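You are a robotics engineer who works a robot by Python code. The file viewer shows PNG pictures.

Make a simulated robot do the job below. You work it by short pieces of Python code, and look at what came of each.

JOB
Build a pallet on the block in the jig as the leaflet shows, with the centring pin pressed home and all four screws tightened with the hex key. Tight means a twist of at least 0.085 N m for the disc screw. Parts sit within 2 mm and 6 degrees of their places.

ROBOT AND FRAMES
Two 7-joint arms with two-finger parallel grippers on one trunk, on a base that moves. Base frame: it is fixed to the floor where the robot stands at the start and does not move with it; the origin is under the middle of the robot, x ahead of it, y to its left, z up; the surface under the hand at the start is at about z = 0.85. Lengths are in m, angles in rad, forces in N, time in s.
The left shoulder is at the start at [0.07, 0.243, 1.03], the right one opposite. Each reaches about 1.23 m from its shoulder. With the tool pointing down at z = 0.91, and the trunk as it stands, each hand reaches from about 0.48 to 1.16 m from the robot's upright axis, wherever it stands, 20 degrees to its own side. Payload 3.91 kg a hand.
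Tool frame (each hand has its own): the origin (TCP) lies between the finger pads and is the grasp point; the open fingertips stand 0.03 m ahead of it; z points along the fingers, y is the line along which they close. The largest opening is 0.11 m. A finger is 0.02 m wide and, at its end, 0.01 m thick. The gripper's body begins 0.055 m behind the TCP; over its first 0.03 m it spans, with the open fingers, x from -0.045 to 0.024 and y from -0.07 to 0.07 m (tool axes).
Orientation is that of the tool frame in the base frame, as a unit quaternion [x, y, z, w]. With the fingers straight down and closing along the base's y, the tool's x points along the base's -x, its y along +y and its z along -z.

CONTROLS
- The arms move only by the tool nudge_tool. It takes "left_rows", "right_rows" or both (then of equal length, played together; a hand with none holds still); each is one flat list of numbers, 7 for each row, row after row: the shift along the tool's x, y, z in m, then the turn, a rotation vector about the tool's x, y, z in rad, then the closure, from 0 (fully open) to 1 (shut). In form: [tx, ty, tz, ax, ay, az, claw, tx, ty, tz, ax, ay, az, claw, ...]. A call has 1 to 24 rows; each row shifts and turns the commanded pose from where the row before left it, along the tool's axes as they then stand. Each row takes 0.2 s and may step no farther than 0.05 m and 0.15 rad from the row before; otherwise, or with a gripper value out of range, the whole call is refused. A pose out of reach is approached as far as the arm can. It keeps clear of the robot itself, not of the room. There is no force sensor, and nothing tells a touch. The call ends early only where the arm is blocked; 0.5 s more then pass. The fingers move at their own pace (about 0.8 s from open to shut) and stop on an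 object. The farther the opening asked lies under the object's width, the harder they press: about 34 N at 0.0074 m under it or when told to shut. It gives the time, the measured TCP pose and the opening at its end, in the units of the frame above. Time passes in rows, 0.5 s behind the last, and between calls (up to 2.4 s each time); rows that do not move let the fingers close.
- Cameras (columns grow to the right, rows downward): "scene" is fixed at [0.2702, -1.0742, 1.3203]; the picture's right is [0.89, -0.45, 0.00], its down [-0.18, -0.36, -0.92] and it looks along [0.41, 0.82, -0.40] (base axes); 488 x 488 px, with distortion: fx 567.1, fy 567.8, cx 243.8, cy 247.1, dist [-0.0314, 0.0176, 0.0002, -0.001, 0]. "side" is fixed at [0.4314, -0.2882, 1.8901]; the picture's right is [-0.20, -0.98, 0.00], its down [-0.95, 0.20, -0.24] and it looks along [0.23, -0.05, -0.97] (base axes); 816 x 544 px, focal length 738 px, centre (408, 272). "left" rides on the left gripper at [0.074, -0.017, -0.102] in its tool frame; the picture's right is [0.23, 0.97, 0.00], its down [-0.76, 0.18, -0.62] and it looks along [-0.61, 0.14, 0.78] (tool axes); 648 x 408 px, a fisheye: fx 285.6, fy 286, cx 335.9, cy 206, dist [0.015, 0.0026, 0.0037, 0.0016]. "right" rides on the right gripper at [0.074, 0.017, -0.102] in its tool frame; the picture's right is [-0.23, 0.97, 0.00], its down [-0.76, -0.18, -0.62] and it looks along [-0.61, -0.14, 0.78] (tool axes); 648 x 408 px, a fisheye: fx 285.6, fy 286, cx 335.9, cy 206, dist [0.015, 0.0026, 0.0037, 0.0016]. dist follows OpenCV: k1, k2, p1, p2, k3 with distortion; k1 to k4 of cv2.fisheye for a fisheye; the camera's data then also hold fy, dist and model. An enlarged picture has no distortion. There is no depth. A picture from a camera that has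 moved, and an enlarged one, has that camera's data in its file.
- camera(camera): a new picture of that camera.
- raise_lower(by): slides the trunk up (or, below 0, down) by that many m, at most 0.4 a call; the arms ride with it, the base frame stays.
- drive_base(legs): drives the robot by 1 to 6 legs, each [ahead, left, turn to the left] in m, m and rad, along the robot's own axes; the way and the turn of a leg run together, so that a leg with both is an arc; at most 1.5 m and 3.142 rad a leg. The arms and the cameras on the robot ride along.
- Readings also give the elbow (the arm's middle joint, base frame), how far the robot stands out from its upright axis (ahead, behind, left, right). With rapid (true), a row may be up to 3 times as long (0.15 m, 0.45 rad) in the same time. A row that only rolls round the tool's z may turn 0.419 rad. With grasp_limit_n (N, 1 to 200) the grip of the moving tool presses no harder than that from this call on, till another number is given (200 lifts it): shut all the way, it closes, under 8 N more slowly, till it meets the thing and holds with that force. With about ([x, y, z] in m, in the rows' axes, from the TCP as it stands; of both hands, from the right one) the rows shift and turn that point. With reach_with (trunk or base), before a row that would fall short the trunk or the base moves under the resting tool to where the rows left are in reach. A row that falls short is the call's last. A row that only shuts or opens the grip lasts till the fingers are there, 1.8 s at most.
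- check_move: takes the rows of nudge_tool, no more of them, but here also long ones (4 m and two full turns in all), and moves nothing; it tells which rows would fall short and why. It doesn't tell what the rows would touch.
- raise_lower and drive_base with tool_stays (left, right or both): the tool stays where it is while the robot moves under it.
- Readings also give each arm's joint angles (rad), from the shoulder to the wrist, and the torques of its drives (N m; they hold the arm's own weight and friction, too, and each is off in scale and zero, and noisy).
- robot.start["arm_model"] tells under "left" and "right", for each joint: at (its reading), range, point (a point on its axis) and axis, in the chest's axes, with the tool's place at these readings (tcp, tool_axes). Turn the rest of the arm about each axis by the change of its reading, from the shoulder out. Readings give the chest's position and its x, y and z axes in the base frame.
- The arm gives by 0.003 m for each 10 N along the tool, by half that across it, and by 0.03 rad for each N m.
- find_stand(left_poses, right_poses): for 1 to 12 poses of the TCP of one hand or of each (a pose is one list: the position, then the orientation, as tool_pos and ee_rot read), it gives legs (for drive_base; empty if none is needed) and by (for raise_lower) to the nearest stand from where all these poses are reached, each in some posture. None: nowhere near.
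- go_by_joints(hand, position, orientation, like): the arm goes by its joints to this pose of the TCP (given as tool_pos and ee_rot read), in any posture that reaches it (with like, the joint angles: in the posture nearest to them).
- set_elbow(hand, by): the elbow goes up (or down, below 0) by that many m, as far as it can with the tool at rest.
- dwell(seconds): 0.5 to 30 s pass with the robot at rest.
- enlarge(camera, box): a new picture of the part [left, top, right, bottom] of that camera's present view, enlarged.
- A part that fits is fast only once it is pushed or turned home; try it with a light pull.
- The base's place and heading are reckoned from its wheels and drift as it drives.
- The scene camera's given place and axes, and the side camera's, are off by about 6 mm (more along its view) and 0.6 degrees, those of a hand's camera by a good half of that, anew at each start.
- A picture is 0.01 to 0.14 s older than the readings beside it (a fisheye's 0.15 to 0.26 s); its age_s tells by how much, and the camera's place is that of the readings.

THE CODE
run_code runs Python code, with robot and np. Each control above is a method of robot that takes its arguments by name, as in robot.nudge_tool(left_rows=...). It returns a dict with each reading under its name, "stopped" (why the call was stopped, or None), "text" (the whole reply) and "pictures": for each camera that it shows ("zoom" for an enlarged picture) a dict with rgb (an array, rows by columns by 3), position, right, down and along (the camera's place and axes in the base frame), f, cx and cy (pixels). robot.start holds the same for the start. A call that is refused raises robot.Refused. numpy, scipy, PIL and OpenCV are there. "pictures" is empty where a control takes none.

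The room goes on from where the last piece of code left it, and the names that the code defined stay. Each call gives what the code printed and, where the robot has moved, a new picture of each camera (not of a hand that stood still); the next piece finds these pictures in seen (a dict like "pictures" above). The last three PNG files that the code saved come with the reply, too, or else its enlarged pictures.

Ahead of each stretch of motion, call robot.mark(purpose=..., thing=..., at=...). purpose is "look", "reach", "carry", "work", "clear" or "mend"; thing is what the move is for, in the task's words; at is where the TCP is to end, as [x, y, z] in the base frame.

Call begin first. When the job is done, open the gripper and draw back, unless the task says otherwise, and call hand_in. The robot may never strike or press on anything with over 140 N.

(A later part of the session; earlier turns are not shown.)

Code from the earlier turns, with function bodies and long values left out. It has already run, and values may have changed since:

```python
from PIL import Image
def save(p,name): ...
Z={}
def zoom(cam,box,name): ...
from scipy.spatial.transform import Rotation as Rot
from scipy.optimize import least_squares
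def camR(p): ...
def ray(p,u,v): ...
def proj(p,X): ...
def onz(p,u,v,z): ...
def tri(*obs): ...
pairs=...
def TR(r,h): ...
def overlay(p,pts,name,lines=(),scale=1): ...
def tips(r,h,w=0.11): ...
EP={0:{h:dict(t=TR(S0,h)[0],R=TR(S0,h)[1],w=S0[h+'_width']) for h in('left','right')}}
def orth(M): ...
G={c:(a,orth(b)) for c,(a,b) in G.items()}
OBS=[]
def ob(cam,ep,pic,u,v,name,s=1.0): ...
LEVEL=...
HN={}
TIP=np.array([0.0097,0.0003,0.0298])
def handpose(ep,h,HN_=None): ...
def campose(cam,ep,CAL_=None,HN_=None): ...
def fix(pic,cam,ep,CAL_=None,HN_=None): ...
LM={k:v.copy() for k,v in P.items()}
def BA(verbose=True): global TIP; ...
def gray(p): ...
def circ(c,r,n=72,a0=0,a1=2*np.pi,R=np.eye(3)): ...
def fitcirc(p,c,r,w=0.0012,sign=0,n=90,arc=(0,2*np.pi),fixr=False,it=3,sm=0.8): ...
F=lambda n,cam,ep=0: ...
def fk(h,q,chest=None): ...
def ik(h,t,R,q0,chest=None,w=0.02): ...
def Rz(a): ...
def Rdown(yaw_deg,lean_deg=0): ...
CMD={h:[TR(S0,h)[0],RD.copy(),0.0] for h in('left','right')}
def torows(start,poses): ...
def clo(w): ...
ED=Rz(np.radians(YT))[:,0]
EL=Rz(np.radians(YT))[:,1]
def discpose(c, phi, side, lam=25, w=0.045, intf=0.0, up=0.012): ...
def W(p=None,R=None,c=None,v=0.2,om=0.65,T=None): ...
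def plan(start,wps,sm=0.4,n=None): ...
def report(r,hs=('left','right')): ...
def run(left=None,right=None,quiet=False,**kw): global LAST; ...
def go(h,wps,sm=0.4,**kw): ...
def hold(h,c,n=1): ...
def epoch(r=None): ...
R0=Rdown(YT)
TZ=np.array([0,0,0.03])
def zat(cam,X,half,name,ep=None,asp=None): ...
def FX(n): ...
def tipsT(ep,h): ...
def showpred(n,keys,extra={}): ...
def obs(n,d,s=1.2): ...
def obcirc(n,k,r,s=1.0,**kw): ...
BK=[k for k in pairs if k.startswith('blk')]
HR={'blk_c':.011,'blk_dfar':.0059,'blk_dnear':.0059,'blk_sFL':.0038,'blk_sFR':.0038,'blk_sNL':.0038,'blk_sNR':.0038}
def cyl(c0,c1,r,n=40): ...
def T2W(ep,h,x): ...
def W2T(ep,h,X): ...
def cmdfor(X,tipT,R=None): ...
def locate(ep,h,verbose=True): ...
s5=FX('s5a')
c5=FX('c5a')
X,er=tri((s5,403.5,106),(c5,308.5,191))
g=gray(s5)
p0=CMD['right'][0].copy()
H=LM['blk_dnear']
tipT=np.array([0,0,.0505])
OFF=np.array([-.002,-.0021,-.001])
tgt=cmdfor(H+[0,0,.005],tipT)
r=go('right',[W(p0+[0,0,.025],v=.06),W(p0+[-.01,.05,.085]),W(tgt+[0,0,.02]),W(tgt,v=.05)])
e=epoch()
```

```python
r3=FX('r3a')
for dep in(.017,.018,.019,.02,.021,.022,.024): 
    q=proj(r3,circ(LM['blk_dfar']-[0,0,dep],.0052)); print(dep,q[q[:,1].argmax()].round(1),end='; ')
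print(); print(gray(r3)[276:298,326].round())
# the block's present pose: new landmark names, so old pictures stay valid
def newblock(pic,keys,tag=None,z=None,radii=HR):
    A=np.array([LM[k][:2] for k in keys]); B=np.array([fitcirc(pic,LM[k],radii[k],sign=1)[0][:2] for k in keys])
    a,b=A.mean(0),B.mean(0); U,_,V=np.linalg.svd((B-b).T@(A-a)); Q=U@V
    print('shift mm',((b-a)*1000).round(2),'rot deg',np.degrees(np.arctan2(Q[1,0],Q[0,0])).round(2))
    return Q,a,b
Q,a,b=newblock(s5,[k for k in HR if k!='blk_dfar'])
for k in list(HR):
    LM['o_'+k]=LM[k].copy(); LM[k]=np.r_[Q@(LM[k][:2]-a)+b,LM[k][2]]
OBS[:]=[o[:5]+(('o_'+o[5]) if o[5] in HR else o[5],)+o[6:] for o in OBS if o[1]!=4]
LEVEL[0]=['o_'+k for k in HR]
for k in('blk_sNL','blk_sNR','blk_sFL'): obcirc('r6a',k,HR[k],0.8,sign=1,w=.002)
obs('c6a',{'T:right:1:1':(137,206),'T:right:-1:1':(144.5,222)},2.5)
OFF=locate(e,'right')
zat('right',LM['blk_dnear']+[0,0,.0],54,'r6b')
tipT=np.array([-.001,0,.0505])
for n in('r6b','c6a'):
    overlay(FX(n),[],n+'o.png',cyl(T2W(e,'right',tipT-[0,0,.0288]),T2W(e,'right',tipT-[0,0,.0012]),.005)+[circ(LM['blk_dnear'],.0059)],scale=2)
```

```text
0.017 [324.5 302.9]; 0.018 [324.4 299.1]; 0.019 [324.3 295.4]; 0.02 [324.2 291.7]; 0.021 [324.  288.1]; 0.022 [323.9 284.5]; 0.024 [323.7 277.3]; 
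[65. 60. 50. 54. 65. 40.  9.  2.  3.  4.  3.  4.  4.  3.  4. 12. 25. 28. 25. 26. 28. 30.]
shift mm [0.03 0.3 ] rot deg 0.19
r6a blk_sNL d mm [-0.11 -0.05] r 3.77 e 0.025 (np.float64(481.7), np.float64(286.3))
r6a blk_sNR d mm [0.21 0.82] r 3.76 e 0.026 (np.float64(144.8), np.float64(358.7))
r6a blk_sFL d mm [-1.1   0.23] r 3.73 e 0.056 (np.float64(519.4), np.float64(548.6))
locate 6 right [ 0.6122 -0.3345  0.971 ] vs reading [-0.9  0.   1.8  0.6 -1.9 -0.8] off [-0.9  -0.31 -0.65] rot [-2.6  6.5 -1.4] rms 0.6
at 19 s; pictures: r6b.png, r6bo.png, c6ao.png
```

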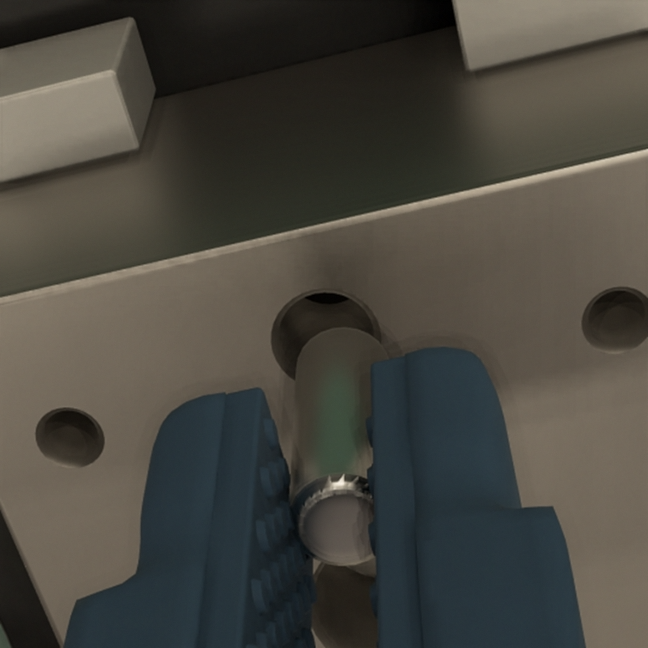

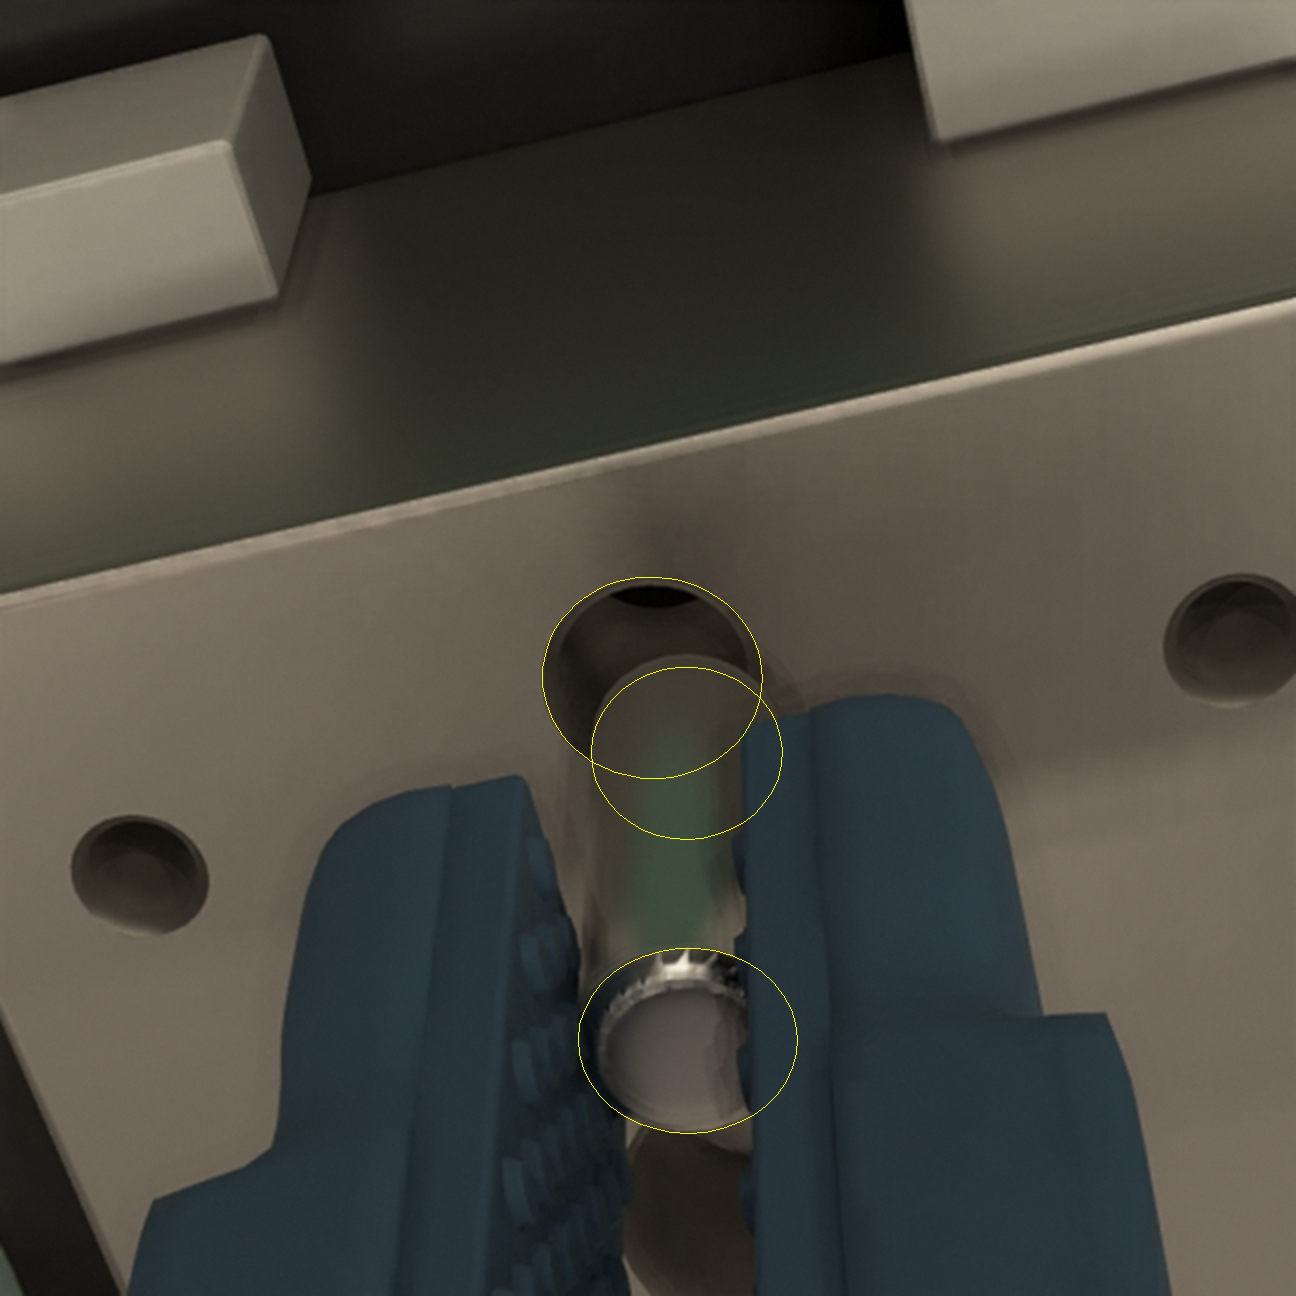

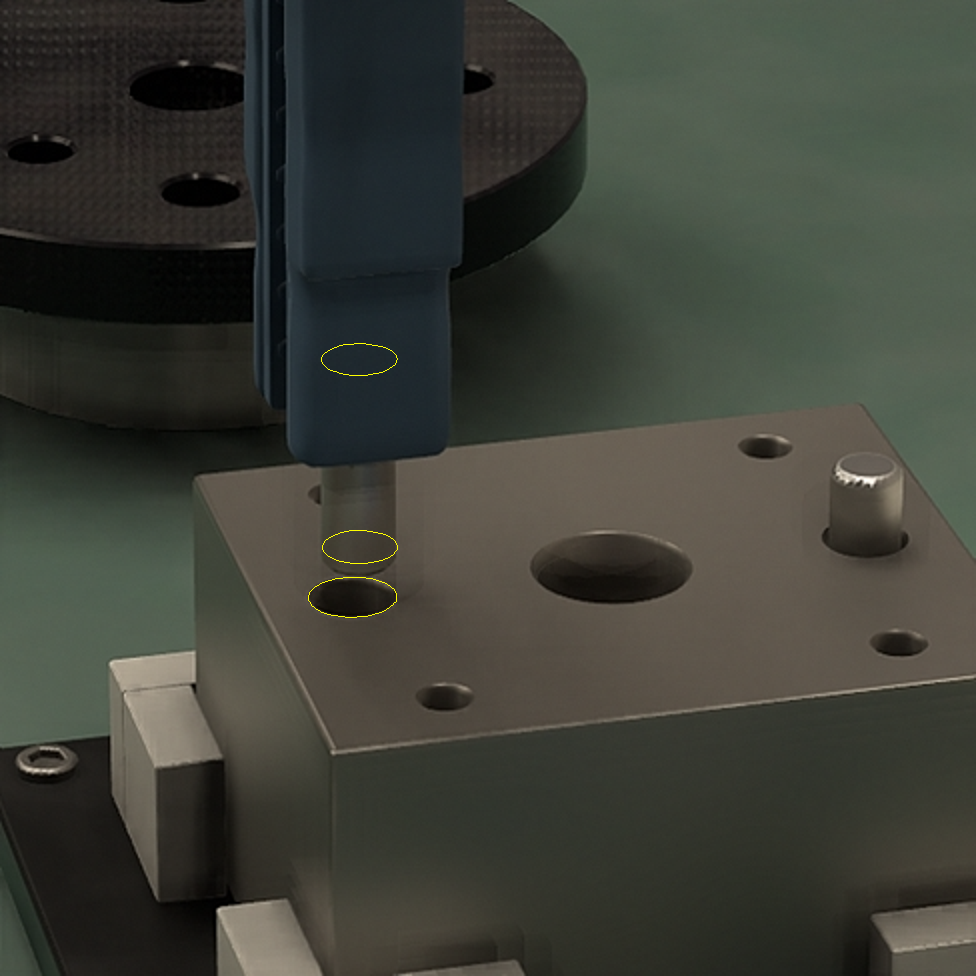

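```python
tipT=np.array([-.0009,0,.0517]); H=LM['blk_dnear']
d=H-T2W(e,'right',tipT); print(d); p0=CMD['right'][0].copy(); b=p0+d
robot.mark(purpose='carry',thing='second dowel pin',at=(H-R0@tipT-[0,0,.02]).tolist())
r=go('right',[W(b+[0,0,.002],v=.015),W(b-[0,0,.004],v=.015),W(b-[0,0,.0205],v=.03)])
e=epoch()
zat('right',LM['blk_dnear']+[.01,0,.0],85,'r7a'); zat('scene',LM['blk_dnear']+[.02,0,.012],41,'c7a')
for n in('r7a','c7a'): showpred(n,BK,tipsT(e,'right'))
```

```text
[-0.0016 -0.0013 -0.0041]
right t=20.6 [ 0.6106 -0.3365  0.9459] err mm [-0.8 -1.  -1.1] rot mrad [ 2.2  1.8 -0.7] w 0.0085 
   q [-0.436, 2.304, 0.401, 2.176, -1.08, 1.1, -2.136] tq [36.58, 32.37, 16.79, -5.87, 0.43, 1.39, -0.38] elb [0.2598, -0.6326, 1.3541]
r7a blk_c 342.4 461.4
r7a blk_dfar 379.5 597.5
r7a blk_dnear 294.6 286.8
r7a blk_sFL 537.1 553.8
r7a blk_sFR 219.9 606.0
r7a blk_sNL 502.5 273.1
r7a blk_sNR 112.6 352.8
r7a T:right:1:1 309.1 224.0
r7a T:right:1:-1 336.3 333.4
r7a T:right:-1:1 242.6 238.1
r7a T:right:-1:-1 274.5 345.5
c7a blk_c 305.5 283.3
c7a blk_dfar 432.4 268.4
c7a blk_dnear 176.3 298.6
c7a blk_sFL 382.8 222.8
c7a blk_sFR 449.3 321.0
c7a blk_sNL 168.1 247.2
c7a blk_sNR 222.5 348.6
c7a T:right:1:1 135.6 292.9
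c7a T:right:1:-1 205.9 284.9
c7a T:right:-1:1 143.7 309.3
c7a T:right:-1:-1 214.7 301.2
at 21 s; pictures: scene, right, side, r7a.png, c7a.png
```

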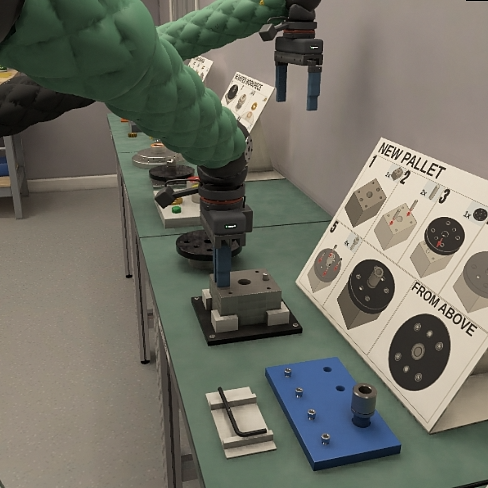

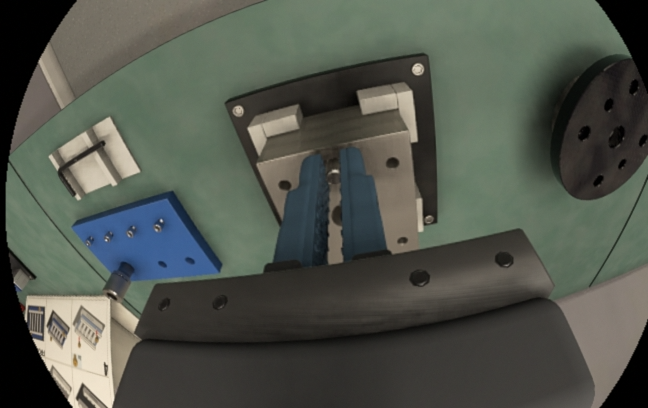

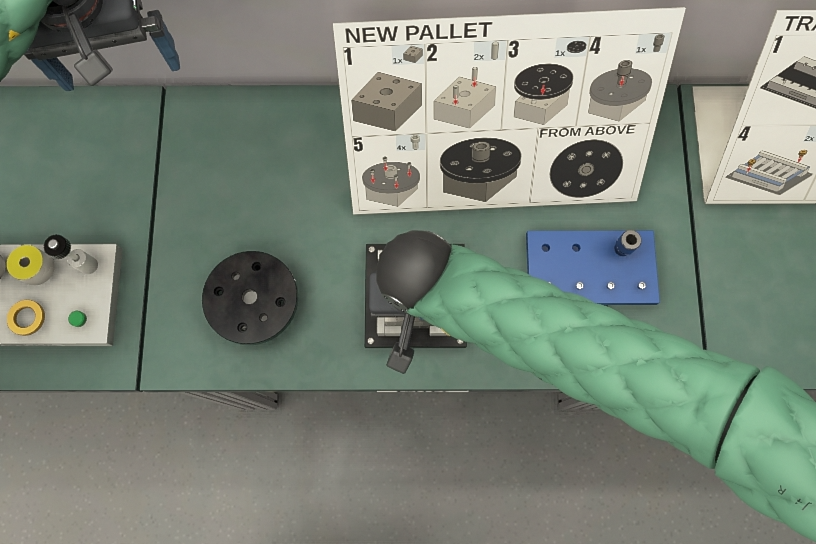

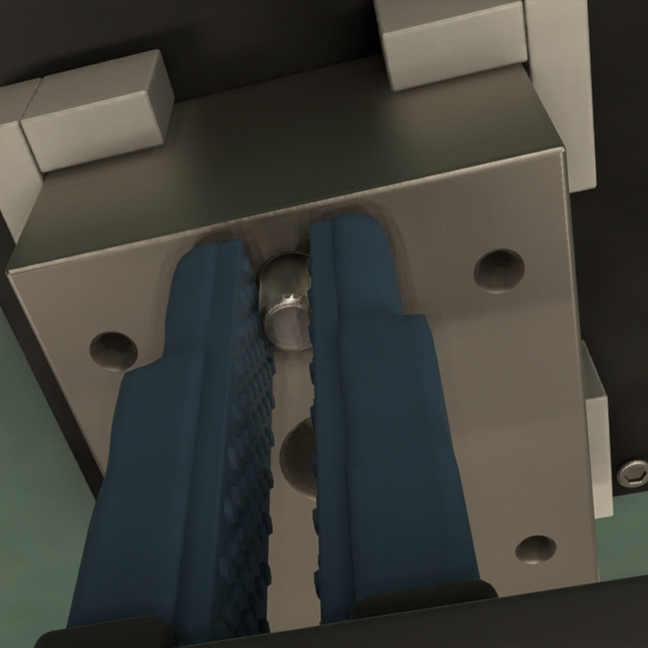

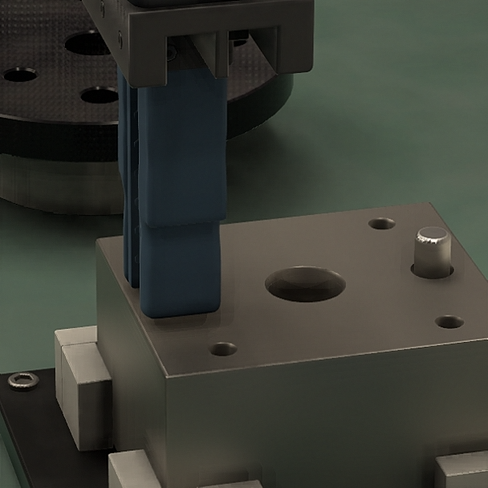

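```python
WD=.046; cP=LM['disc_c']-[0,0,.013]; dd=LM['disc_d1']-LM['disc_d2']; YD=np.degrees(np.arctan2(dd[1],dd[0]))
pl,Rl=discpose(cP,YD+90,1,w=WD,intf=-.008); pr,Rr=discpose(cP,YD+90,-1,w=WD,intf=-.008)
print(pl,pr)
p0=CMD['right'][0].copy(); l0=CMD['left'][0].copy()
wr=[W(c=clo(.022),T=.3),W(p0+[0,0,.035],c=clo(.035),v=.08),W(pr+[0,-.035,.085],Rr,clo(WD)),W(pr+[.002,-.006,.04],v=.12),W(pr,v=.06)]
wl=[W(pl+[0.0,.035,.1],Rl,clo(WD)),W(pl+[-.002,.006,.04],v=.12),W(pl,v=.06)]
A=plan(CMD['left'],wl); B=plan(CMD['right'],wr); print(len(A),len(B))
n=max(len(A),len(B)); A=plan(CMD['left'],wl,n=n); B=plan(CMD['right'],wr,n=n)
def check(left=None,right=None):
    D={h:x for h,x in(('left',left),('right',right)) if x is not None}; N=max(len(x) for x in D.values())
    idx=np.unique(np.linspace(0,N-1,min(N,24)).round().astype(int))
    r=robot.check_move(**{h+'_rows':torows(CMD[h],[D[h][min(i,len(D[h])-1)] for i in idx]) for h in D}); print('check:',r['text']); return 'every row is in reach' in r['text']
if check(A,B):
    robot.mark(purpose='reach',thing='disc (both hands on its rim)',at=pr.tolist())
    r=run(A,B); e=epoch()
    zat('scene',LM['disc_c'],70,'c8a'); zat('right',LM['disc_c']-.02*Rz(np.radians(YD+90))[:,0],150,'r8a'); zat('left',LM['disc_c']+.02*Rz(np.radians(YD+90))[:,0],150,'l8a')
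    DK=[k for k in pairs if k.startswith('disc')]
    for n in('c8a','r8a','l8a'): showpred(n,DK,{**tipsT(e,'right'),**tipsT(e,'left')})
```

```text
[ 0.6495 -0.0377  0.8935] [ 0.7169 -0.1961  0.8935]
24 20
check: every row is in reach
left t=26.4 [ 0.6495 -0.0368  0.8958] err mm [0.  0.9 2.3] rot mrad [-0.5  1.9  0.6] w 0.0461 
   q [1.763, 0.627, -1.696, 2.114, -1.597, 1.065, 0.351] tq [43.68, 0.14, 24.44, -11.69, -0.21, -1.23, -0.65] elb [0.5213, 0.5279, 1.1127]
right t=26.4 [ 0.7174 -0.1964  0.8942] err mm [ 0.5 -0.3  0.7] rot mrad [ 1.3  0.9 -4.5] w 0.0456 
   q [-0.827, 2.45, 0.634, 1.89, -0.616, 0.937, -1.435] tq [53.8, 17.47, 20.2, -6.12, 0.51, 0.56, -0.4] elb [0.4075, -0.572, 1.3019]
c8a disc_c 244.0 244.2
c8a disc_d1 286.6 226.2
c8a disc_d2 199.9 263.0
c8a disc_s1 320.9 242.1
c8a disc_s2 241.7 215.7
c8a disc_s3 166.9 246.3
c8a disc_s4 246.8 274.7
c8a T:right:1:1 358.7 299.1
c8a T:right:1:-1 382.6 321.0
c8a T:right:-1:1 302.6 325.8
c8a T:right:-1:-1 326.9 348.6
c8a T:left:1:1 135.3 261.9
c8a T:left:1:-1 115.0 267.0
c8a T:left:-1:1 192.7 238.4
c8a T:left:-1:-1 172.3 243.7
r8a disc_c 336.1 123.5
r8a disc_d1 482.2 78.9
r8a disc_d2 203.8 164.5
r8a disc_s1 483.9 226.3
r8a disc_s3 182.0 16.7
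r8a disc_s4 256.8 285.6
r8a T:right:1:1 477.1 366.5
r8a T:right:1:-1 485.0 416.8
r8a T:right:-1:1 337.2 396.2
r8a T:right:-1:-1 355.1 442.4
l8a disc_c 311.9 104.2
l8a disc_d1 162.7 58.5
l8a disc_d2 446.9 145.0
l8a disc_s2 162.5 210.4
l8a disc_s3 394.3 269.4
l8a T:left:1:1 314.7 387.4
l8a T:left:1:-1 296.5 435.2
l8a T:left:-1:1 169.8 357.2
l8a T:left:-1:-1 162.2 409.5
at 26 s; pictures: scene, right, left, side, c8a.png, r8a.png, l8a.png
```

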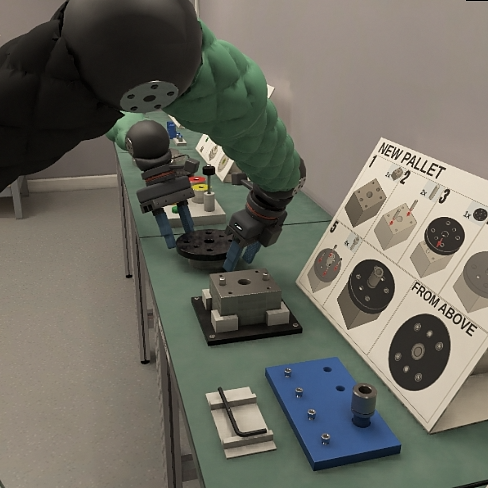

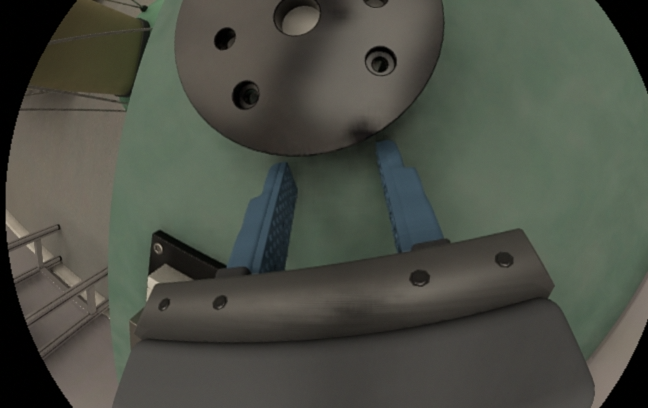

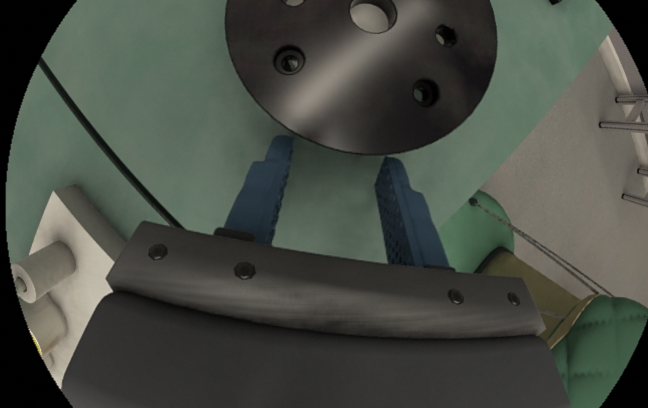

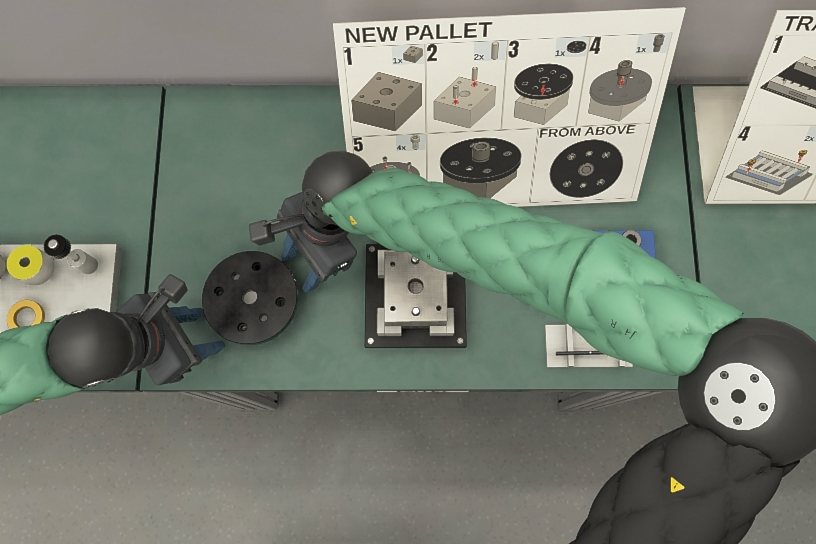

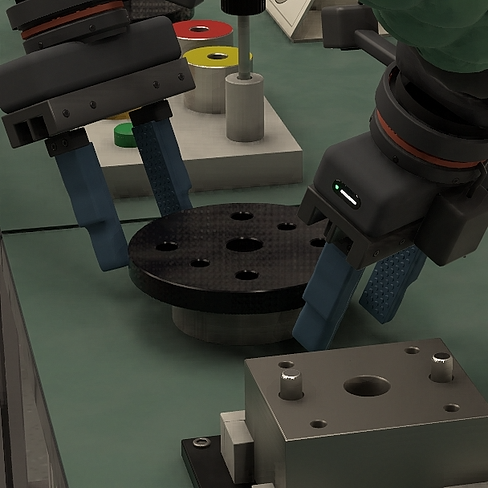

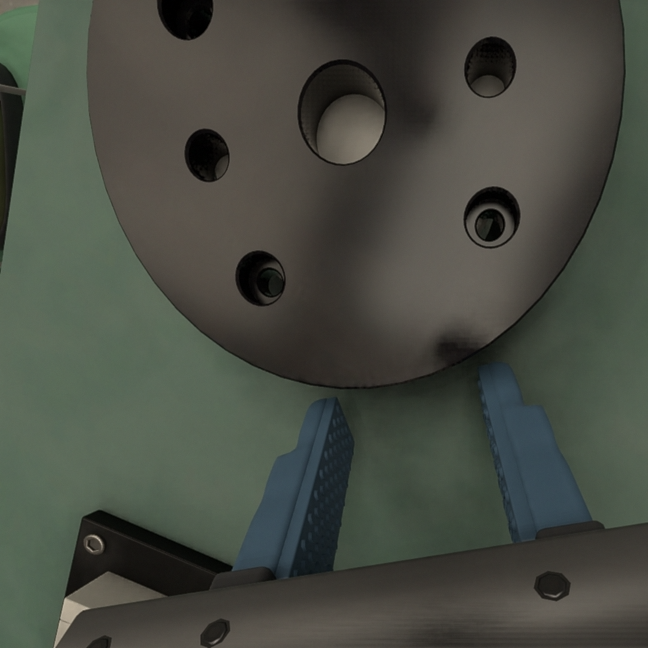

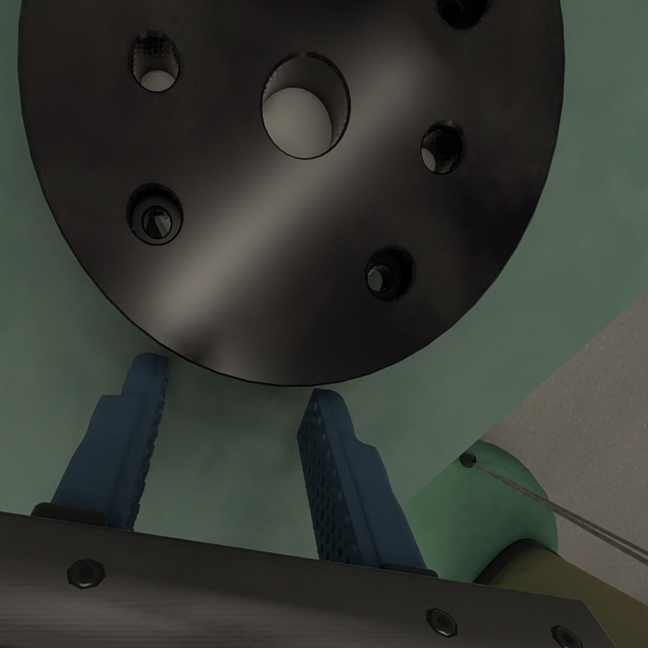

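```python
obs('r8a',{'disc_c':(342,114),'disc_d1':(490,68),'disc_d2':(207.5,156),'disc_s1':(491.5,218),'disc_s4':(260.5,279)},1.2)
obs('r8a',{'T:right:1:1':(477.5,366.5),'T:right:-1:1':(337,397),'T:right:-1:-1':(354.5,442)},1.5)
obs('l8a',{'disc_c':(305,105),'disc_d1':(155,62),'disc_d2':(442,147),'disc_s2':(154.5,214.5),'disc_s3':(389,273)},1.2)
obs('l8a',{'T:left:1:1':(315,388),'T:left:1:-1':(296.5,434),'T:left:-1:1':(169,357.5)},1.5)
obs('c8a',{'T:right:1:1':(359,301),'T:right:1:-1':(383,324),'T:right:-1:-1':(326,351)},2.5)
OBS[:]=[o for o in OBS if not(o[1]==6)]
HSIG=[0.0009,0.003]
s=BA()
for k in DK: print(k,LM[k])
for h in('left','right'): print(h,((handpose(e,h)[0]-CMD[h][0])*1000).round(2),(Rot.from_matrix(handpose(e,h)[1]@CMD[h][1].T).as_rotvec()*1000).round(1))
for n in('r8a','l8a'):
    p=FX(n); print(n,fitcirc(p,LM['disc_c'],.0657,w=.002,arc=tuple(np.radians(YD+(-90 if n[0]=='r' else 90)+np.array([-80,80])))))
    overlay(p,[],n+'o.png',[circ(LM['disc_c']-[0,0,.013],.0102),circ(LM['disc_d1']-[0,0,.013],.0052),circ(LM['disc_s1' if n[0]=='r' else 'disc_s2']-[0,0,.007],.0034)],scale=2)
zat('scene',LM['blk_c'],41,'c8b'); zat('side',LM['blk_c'],46,'s8b')
im=Image.new('RGB',(1304,544)); im.paste(Image.open('c8b.png'),(0,0)); im.paste(Image.open('s8b.png'),(488,0))
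Image.open('r8ao.png').crop((400,0,1200,600)).save('t1.png');Image.open('l8ao.png').crop((200,0,1000,600)).save('t2.png'); im.save('t3.png')
```

```text
rms 0.31441034770828 tip [0.0097 0.0007 0.03  ]
side [ 0.0005 -0.0018  0.004  -0.0025  0.0021  0.0027]
scene [ 0.0032  0.0043  0.005  -0.0071  0.0101  0.001 ]
left [-0.0005  0.      0.0004  0.0004  0.0011 -0.0064]
right [ 0.0011  0.0006 -0.0014  0.0016  0.0013  0.0014]
(0, 'left') [ 0.001  -0.      0.0006 -0.0001 -0.0003  0.    ]
(0, 'right') [-0.0003  0.0004  0.0001  0.0007 -0.0012 -0.0009]
(1, 'right') [ 0.0009  0.0006 -0.0006 -0.0004 -0.      0.0033]
(2, 'right') [ 0.0001 -0.      0.0001  0.     -0.     -0.    ]
(3, 'right') [-0.0007  0.0005  0.0003  0.0002  0.0009 -0.0003]
(8, 'left') [-0.0002 -0.0007 -0.0003  0.0005 -0.0002 -0.001 ]
(8, 'right') [-0.0007 -0.0011 -0.0004 -0.0004 -0.0002  0.0008]
disc_c [ 0.6839 -0.1161  0.8945]
disc_d1 [ 0.7169 -0.1019  0.8944]
disc_d2 [ 0.6508 -0.1302  0.8945]
disc_s1 [ 0.7244 -0.1325  0.8945]
disc_s2 [ 0.7001 -0.0753  0.8944]
disc_s3 [ 0.6433 -0.0997  0.8944]
disc_s4 [ 0.6675 -0.1567  0.8945]
left [-0.19  0.22  1.97] [ 0.1  1.7 -0.3]
right [-0.22 -1.39  0.23] [ 0.9  0.8 -3.8]
r8a (array([ 0.684 , -0.1162,  0.8945]), np.float64(0.06560464013953435), np.float64(6.793992827181655e-05))
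l8a (array([ 0.6835, -0.1157,  0.8945]), np.float64(0.06576777836325465), np.float64(5.499207734808997e-05))
at 26 s; pictures: t1.png, t2.png, t3.png
```

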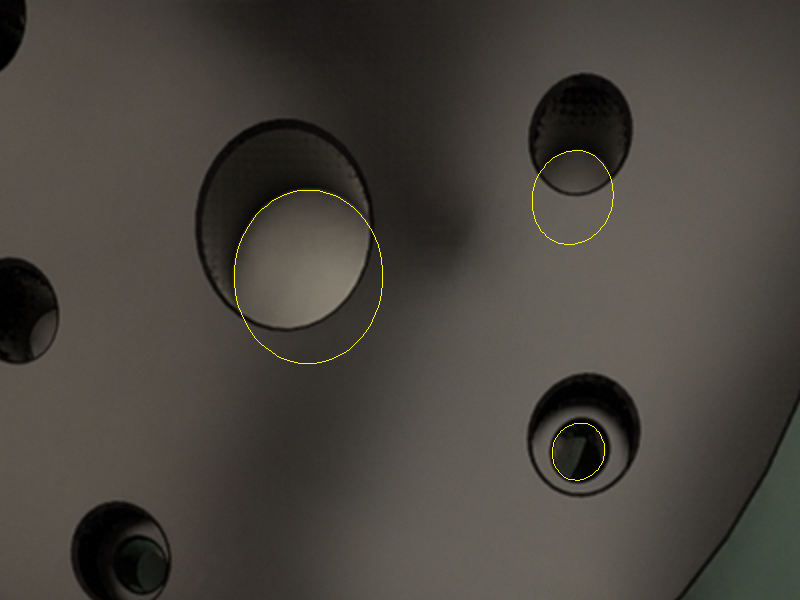

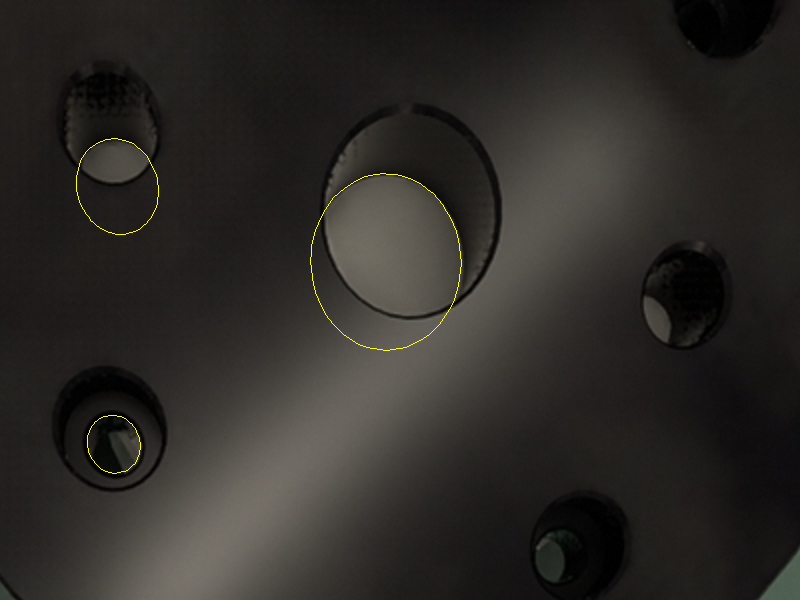

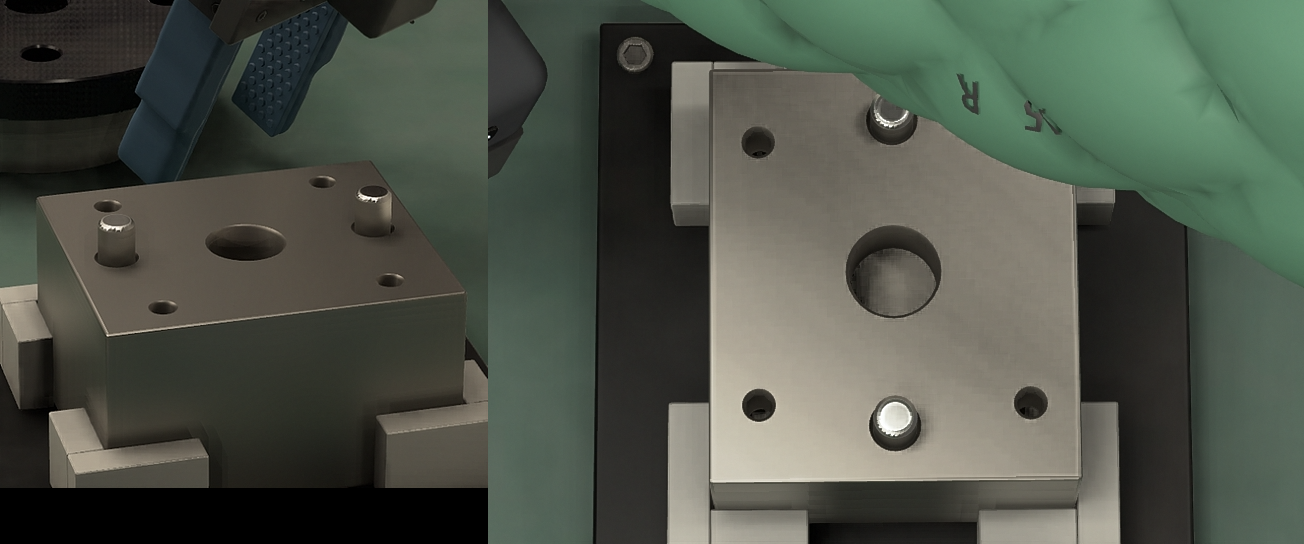

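```python
s8=FX('s8b')
for k in HR: LM[k]=LM['o_'+k].copy()
Q,a,b=newblock(s8,['blk_c','blk_sFL','blk_sNL','blk_sNR'])
for k in HR: LM[k]=np.r_[Q@(LM[k][:2]-a)+b,LM[k][2]]
for k in HR: print(k,LM[k])
YB=np.degrees(np.arctan2(*(LM['blk_dfar']-LM['blk_dnear'])[1::-1])); dd=LM['disc_d1']-LM['disc_d2']; YD=np.degrees(np.arctan2(dd[1],dd[0])); print(YB,YD)
OF={h:handpose(e,h)[0]-CMD[h][0] for h in('left','right')}
cP=LM['disc_c']-[0,0,.013]
SD={'left':1,'right':-1}
def both(wps,sm=0.4):
    # wps: (centre of the underside, squeeze-axis angle in deg, interference, seconds); DS holds the present state
    global DS
    ts=np.r_[0,np.cumsum([w[3] for w in wps])]; X=np.array([DS]+[np.r_[w[0],w[1],w[2]] for w in wps]); tot=ts[-1]+sm; N=int(np.ceil(tot/.2-1e-6)); out={'left':[],'right':[]}
    for i in range(1,N+1):
        tt=np.clip(tot*i/N-np.linspace(0,sm,21),0,ts[-1]); x=np.array([np.interp(tt,ts,X[:,k]).mean() for k in range(5)])
        for h in out:
            p,R=discpose(x[:3],x[3],SD[h],w=WD,intf=x[4]); out[h].append((p-OF[h],R,clo(WD)))
    return out['left'],out['right'],X[-1]
DS=np.r_[cP,YD+90,-.008]
A,B,nx=both([(cP,YD+90,-.001,.4),(cP,YD+90,.0035,.6),(cP,YD+90,.0035,.2),(cP+[0,0,.015],YD+90,.0035,.6)])
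print(A[0][0]-CMD['left'][0],B[0][0]-CMD['right'][0])
if check(A,B):
    robot.mark(purpose='carry',thing='disc',at=discpose(LM['blk_c'],YB+90,-1,w=WD)[0].tolist())
    r=run(A,B); DS=nx; e=epoch()
    zat('scene',LM['disc_c']+[0,0,.01],55,'c9a'); zat('side',LM['disc_c']+[0,0,.015],57,'s9a')
```

```text
shift mm [-0.25  0.06] rot deg 0.42
blk_c [ 0.6464 -0.343   0.9152]
blk_dfar [ 0.6816 -0.3501  0.9151]
blk_dnear [ 0.6112 -0.3359  0.9151]
blk_sFL [ 0.6829 -0.3188  0.9151]
blk_sFR [ 0.6706 -0.3795  0.9151]
blk_sNL [ 0.6222 -0.3065  0.9151]
blk_sNR [ 0.6099 -0.3672  0.9151]
-11.43155159264765 23.17538148601492
[ 0.0011 -0.0003 -0.0018] [ 0.0007  0.0031 -0.0001]
check: every row is in reach
left t=29.0 [ 0.6521 -0.0443  0.9077] err mm [-2.6  3.5  1. ] rot mrad [ 7.3  6.6 -0.2] w 0.0464 
   q [1.775, 0.609, -1.682, 2.096, -1.573, 1.086, 0.349] tq [44.07, -3.45, 25.19, -14.2, -1.05, -3.5, -0.7] elb [0.5252, 0.5206, 1.1188]
right t=29.0 [ 0.7138 -0.1877  0.9073] err mm [ 0.4 -4.4 -1.2] rot mrad [-4.4 -0.5 -4.9] w 0.0459 
   q [-0.84, 2.431, 0.698, 1.901, -0.665, 0.969, -1.365] tq [53.45, 22.77, 28.72, -3.24, 3.42, -0.04, -0.37] elb [0.4066, -0.5766, 1.2931]
at 29 s; pictures: scene, right, left, side, c9a.png, s9a.png
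```

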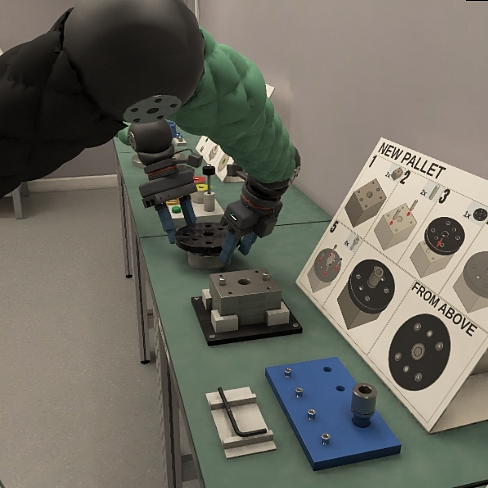

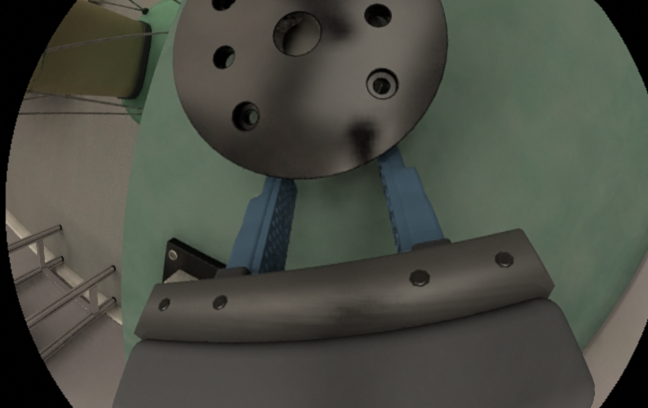

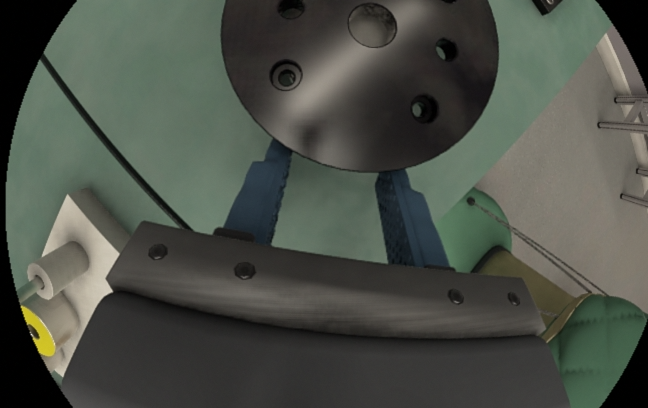

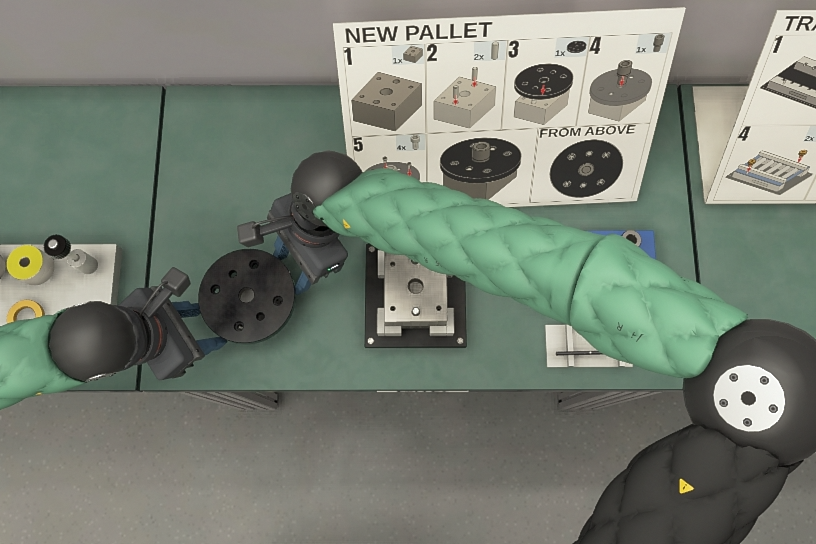

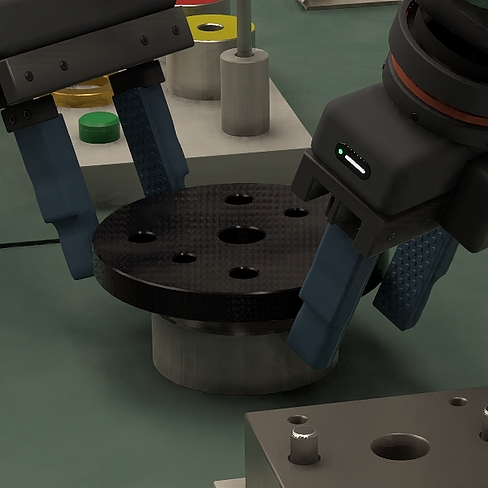

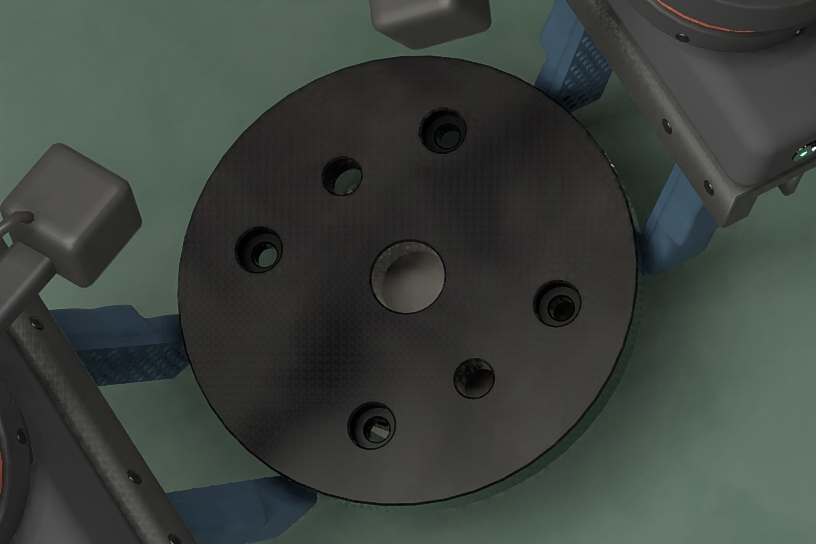

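```python
cB=LM['blk_c'].copy(); I=.0037
def at(f,z): p=cP+(cB-cP)*f; return np.array([p[0],p[1],z])
ph=lambda f:YD+90+(YB-YD)*f
A,B,nx=both([(at(.03,.925),ph(.03),I,.5),(at(.2,.962),ph(.25),I,.8),(at(.93,.962),ph(.97),I,2.0),(at(1,.95),ph(1),I,.4),(at(1,.932),ph(1),I,.5)],sm=.4)
print(len(A))
if check(A,B):
    r=run(A,B); DS=nx; e=epoch()
    cD=np.r_[cB[:2],.945]
    zat('scene',cD-[0,0,.015],55,'c10'); zat('side',cD,57,'s10'); zat('right',cD-.02*EL,150,'r10'); zat('left',cD+.02*EL,150,'l10')
    im=Image.new('RGB',(1296,648)); im.paste(Image.open('r10.png'),(0,0)); im.paste(Image.open('l10.png'),(648,0)); save(Z['c10'],'c10.png'); save(Z['s10'],'s10.png'); im.save('rl10.png')
```

```text
23
check: every row is in reach
left t=33.8 [ 0.662  -0.2661  0.9433] err mm [0.7 4.2 1.1] rot mrad [10.6 -3.   1.1] w 0.0464 
   q [1.719, 0.197, -1.56, 1.709, -1.318, 1.173, -0.279] tq [49.44, -1.74, 27.17, -10.8, 0.24, -3.5, -0.61] elb [0.602, 0.3109, 1.1072]
right t=33.8 [ 0.6297 -0.4176  0.943 ] err mm [-2.1 -3.1 -1. ] rot mrad [-6.3  1.5 -0.6] w 0.0462 
   q [-0.318, 2.025, 0.253, 2.066, -0.876, 1.004, -0.942] tq [33.55, 48.38, 26.49, -1.95, 2.48, -0.86, -0.37] elb [0.1796, -0.7268, 1.2514]
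at 34 s; pictures: scene, right, left, side, c10.png, s10.png, rl10.png
```

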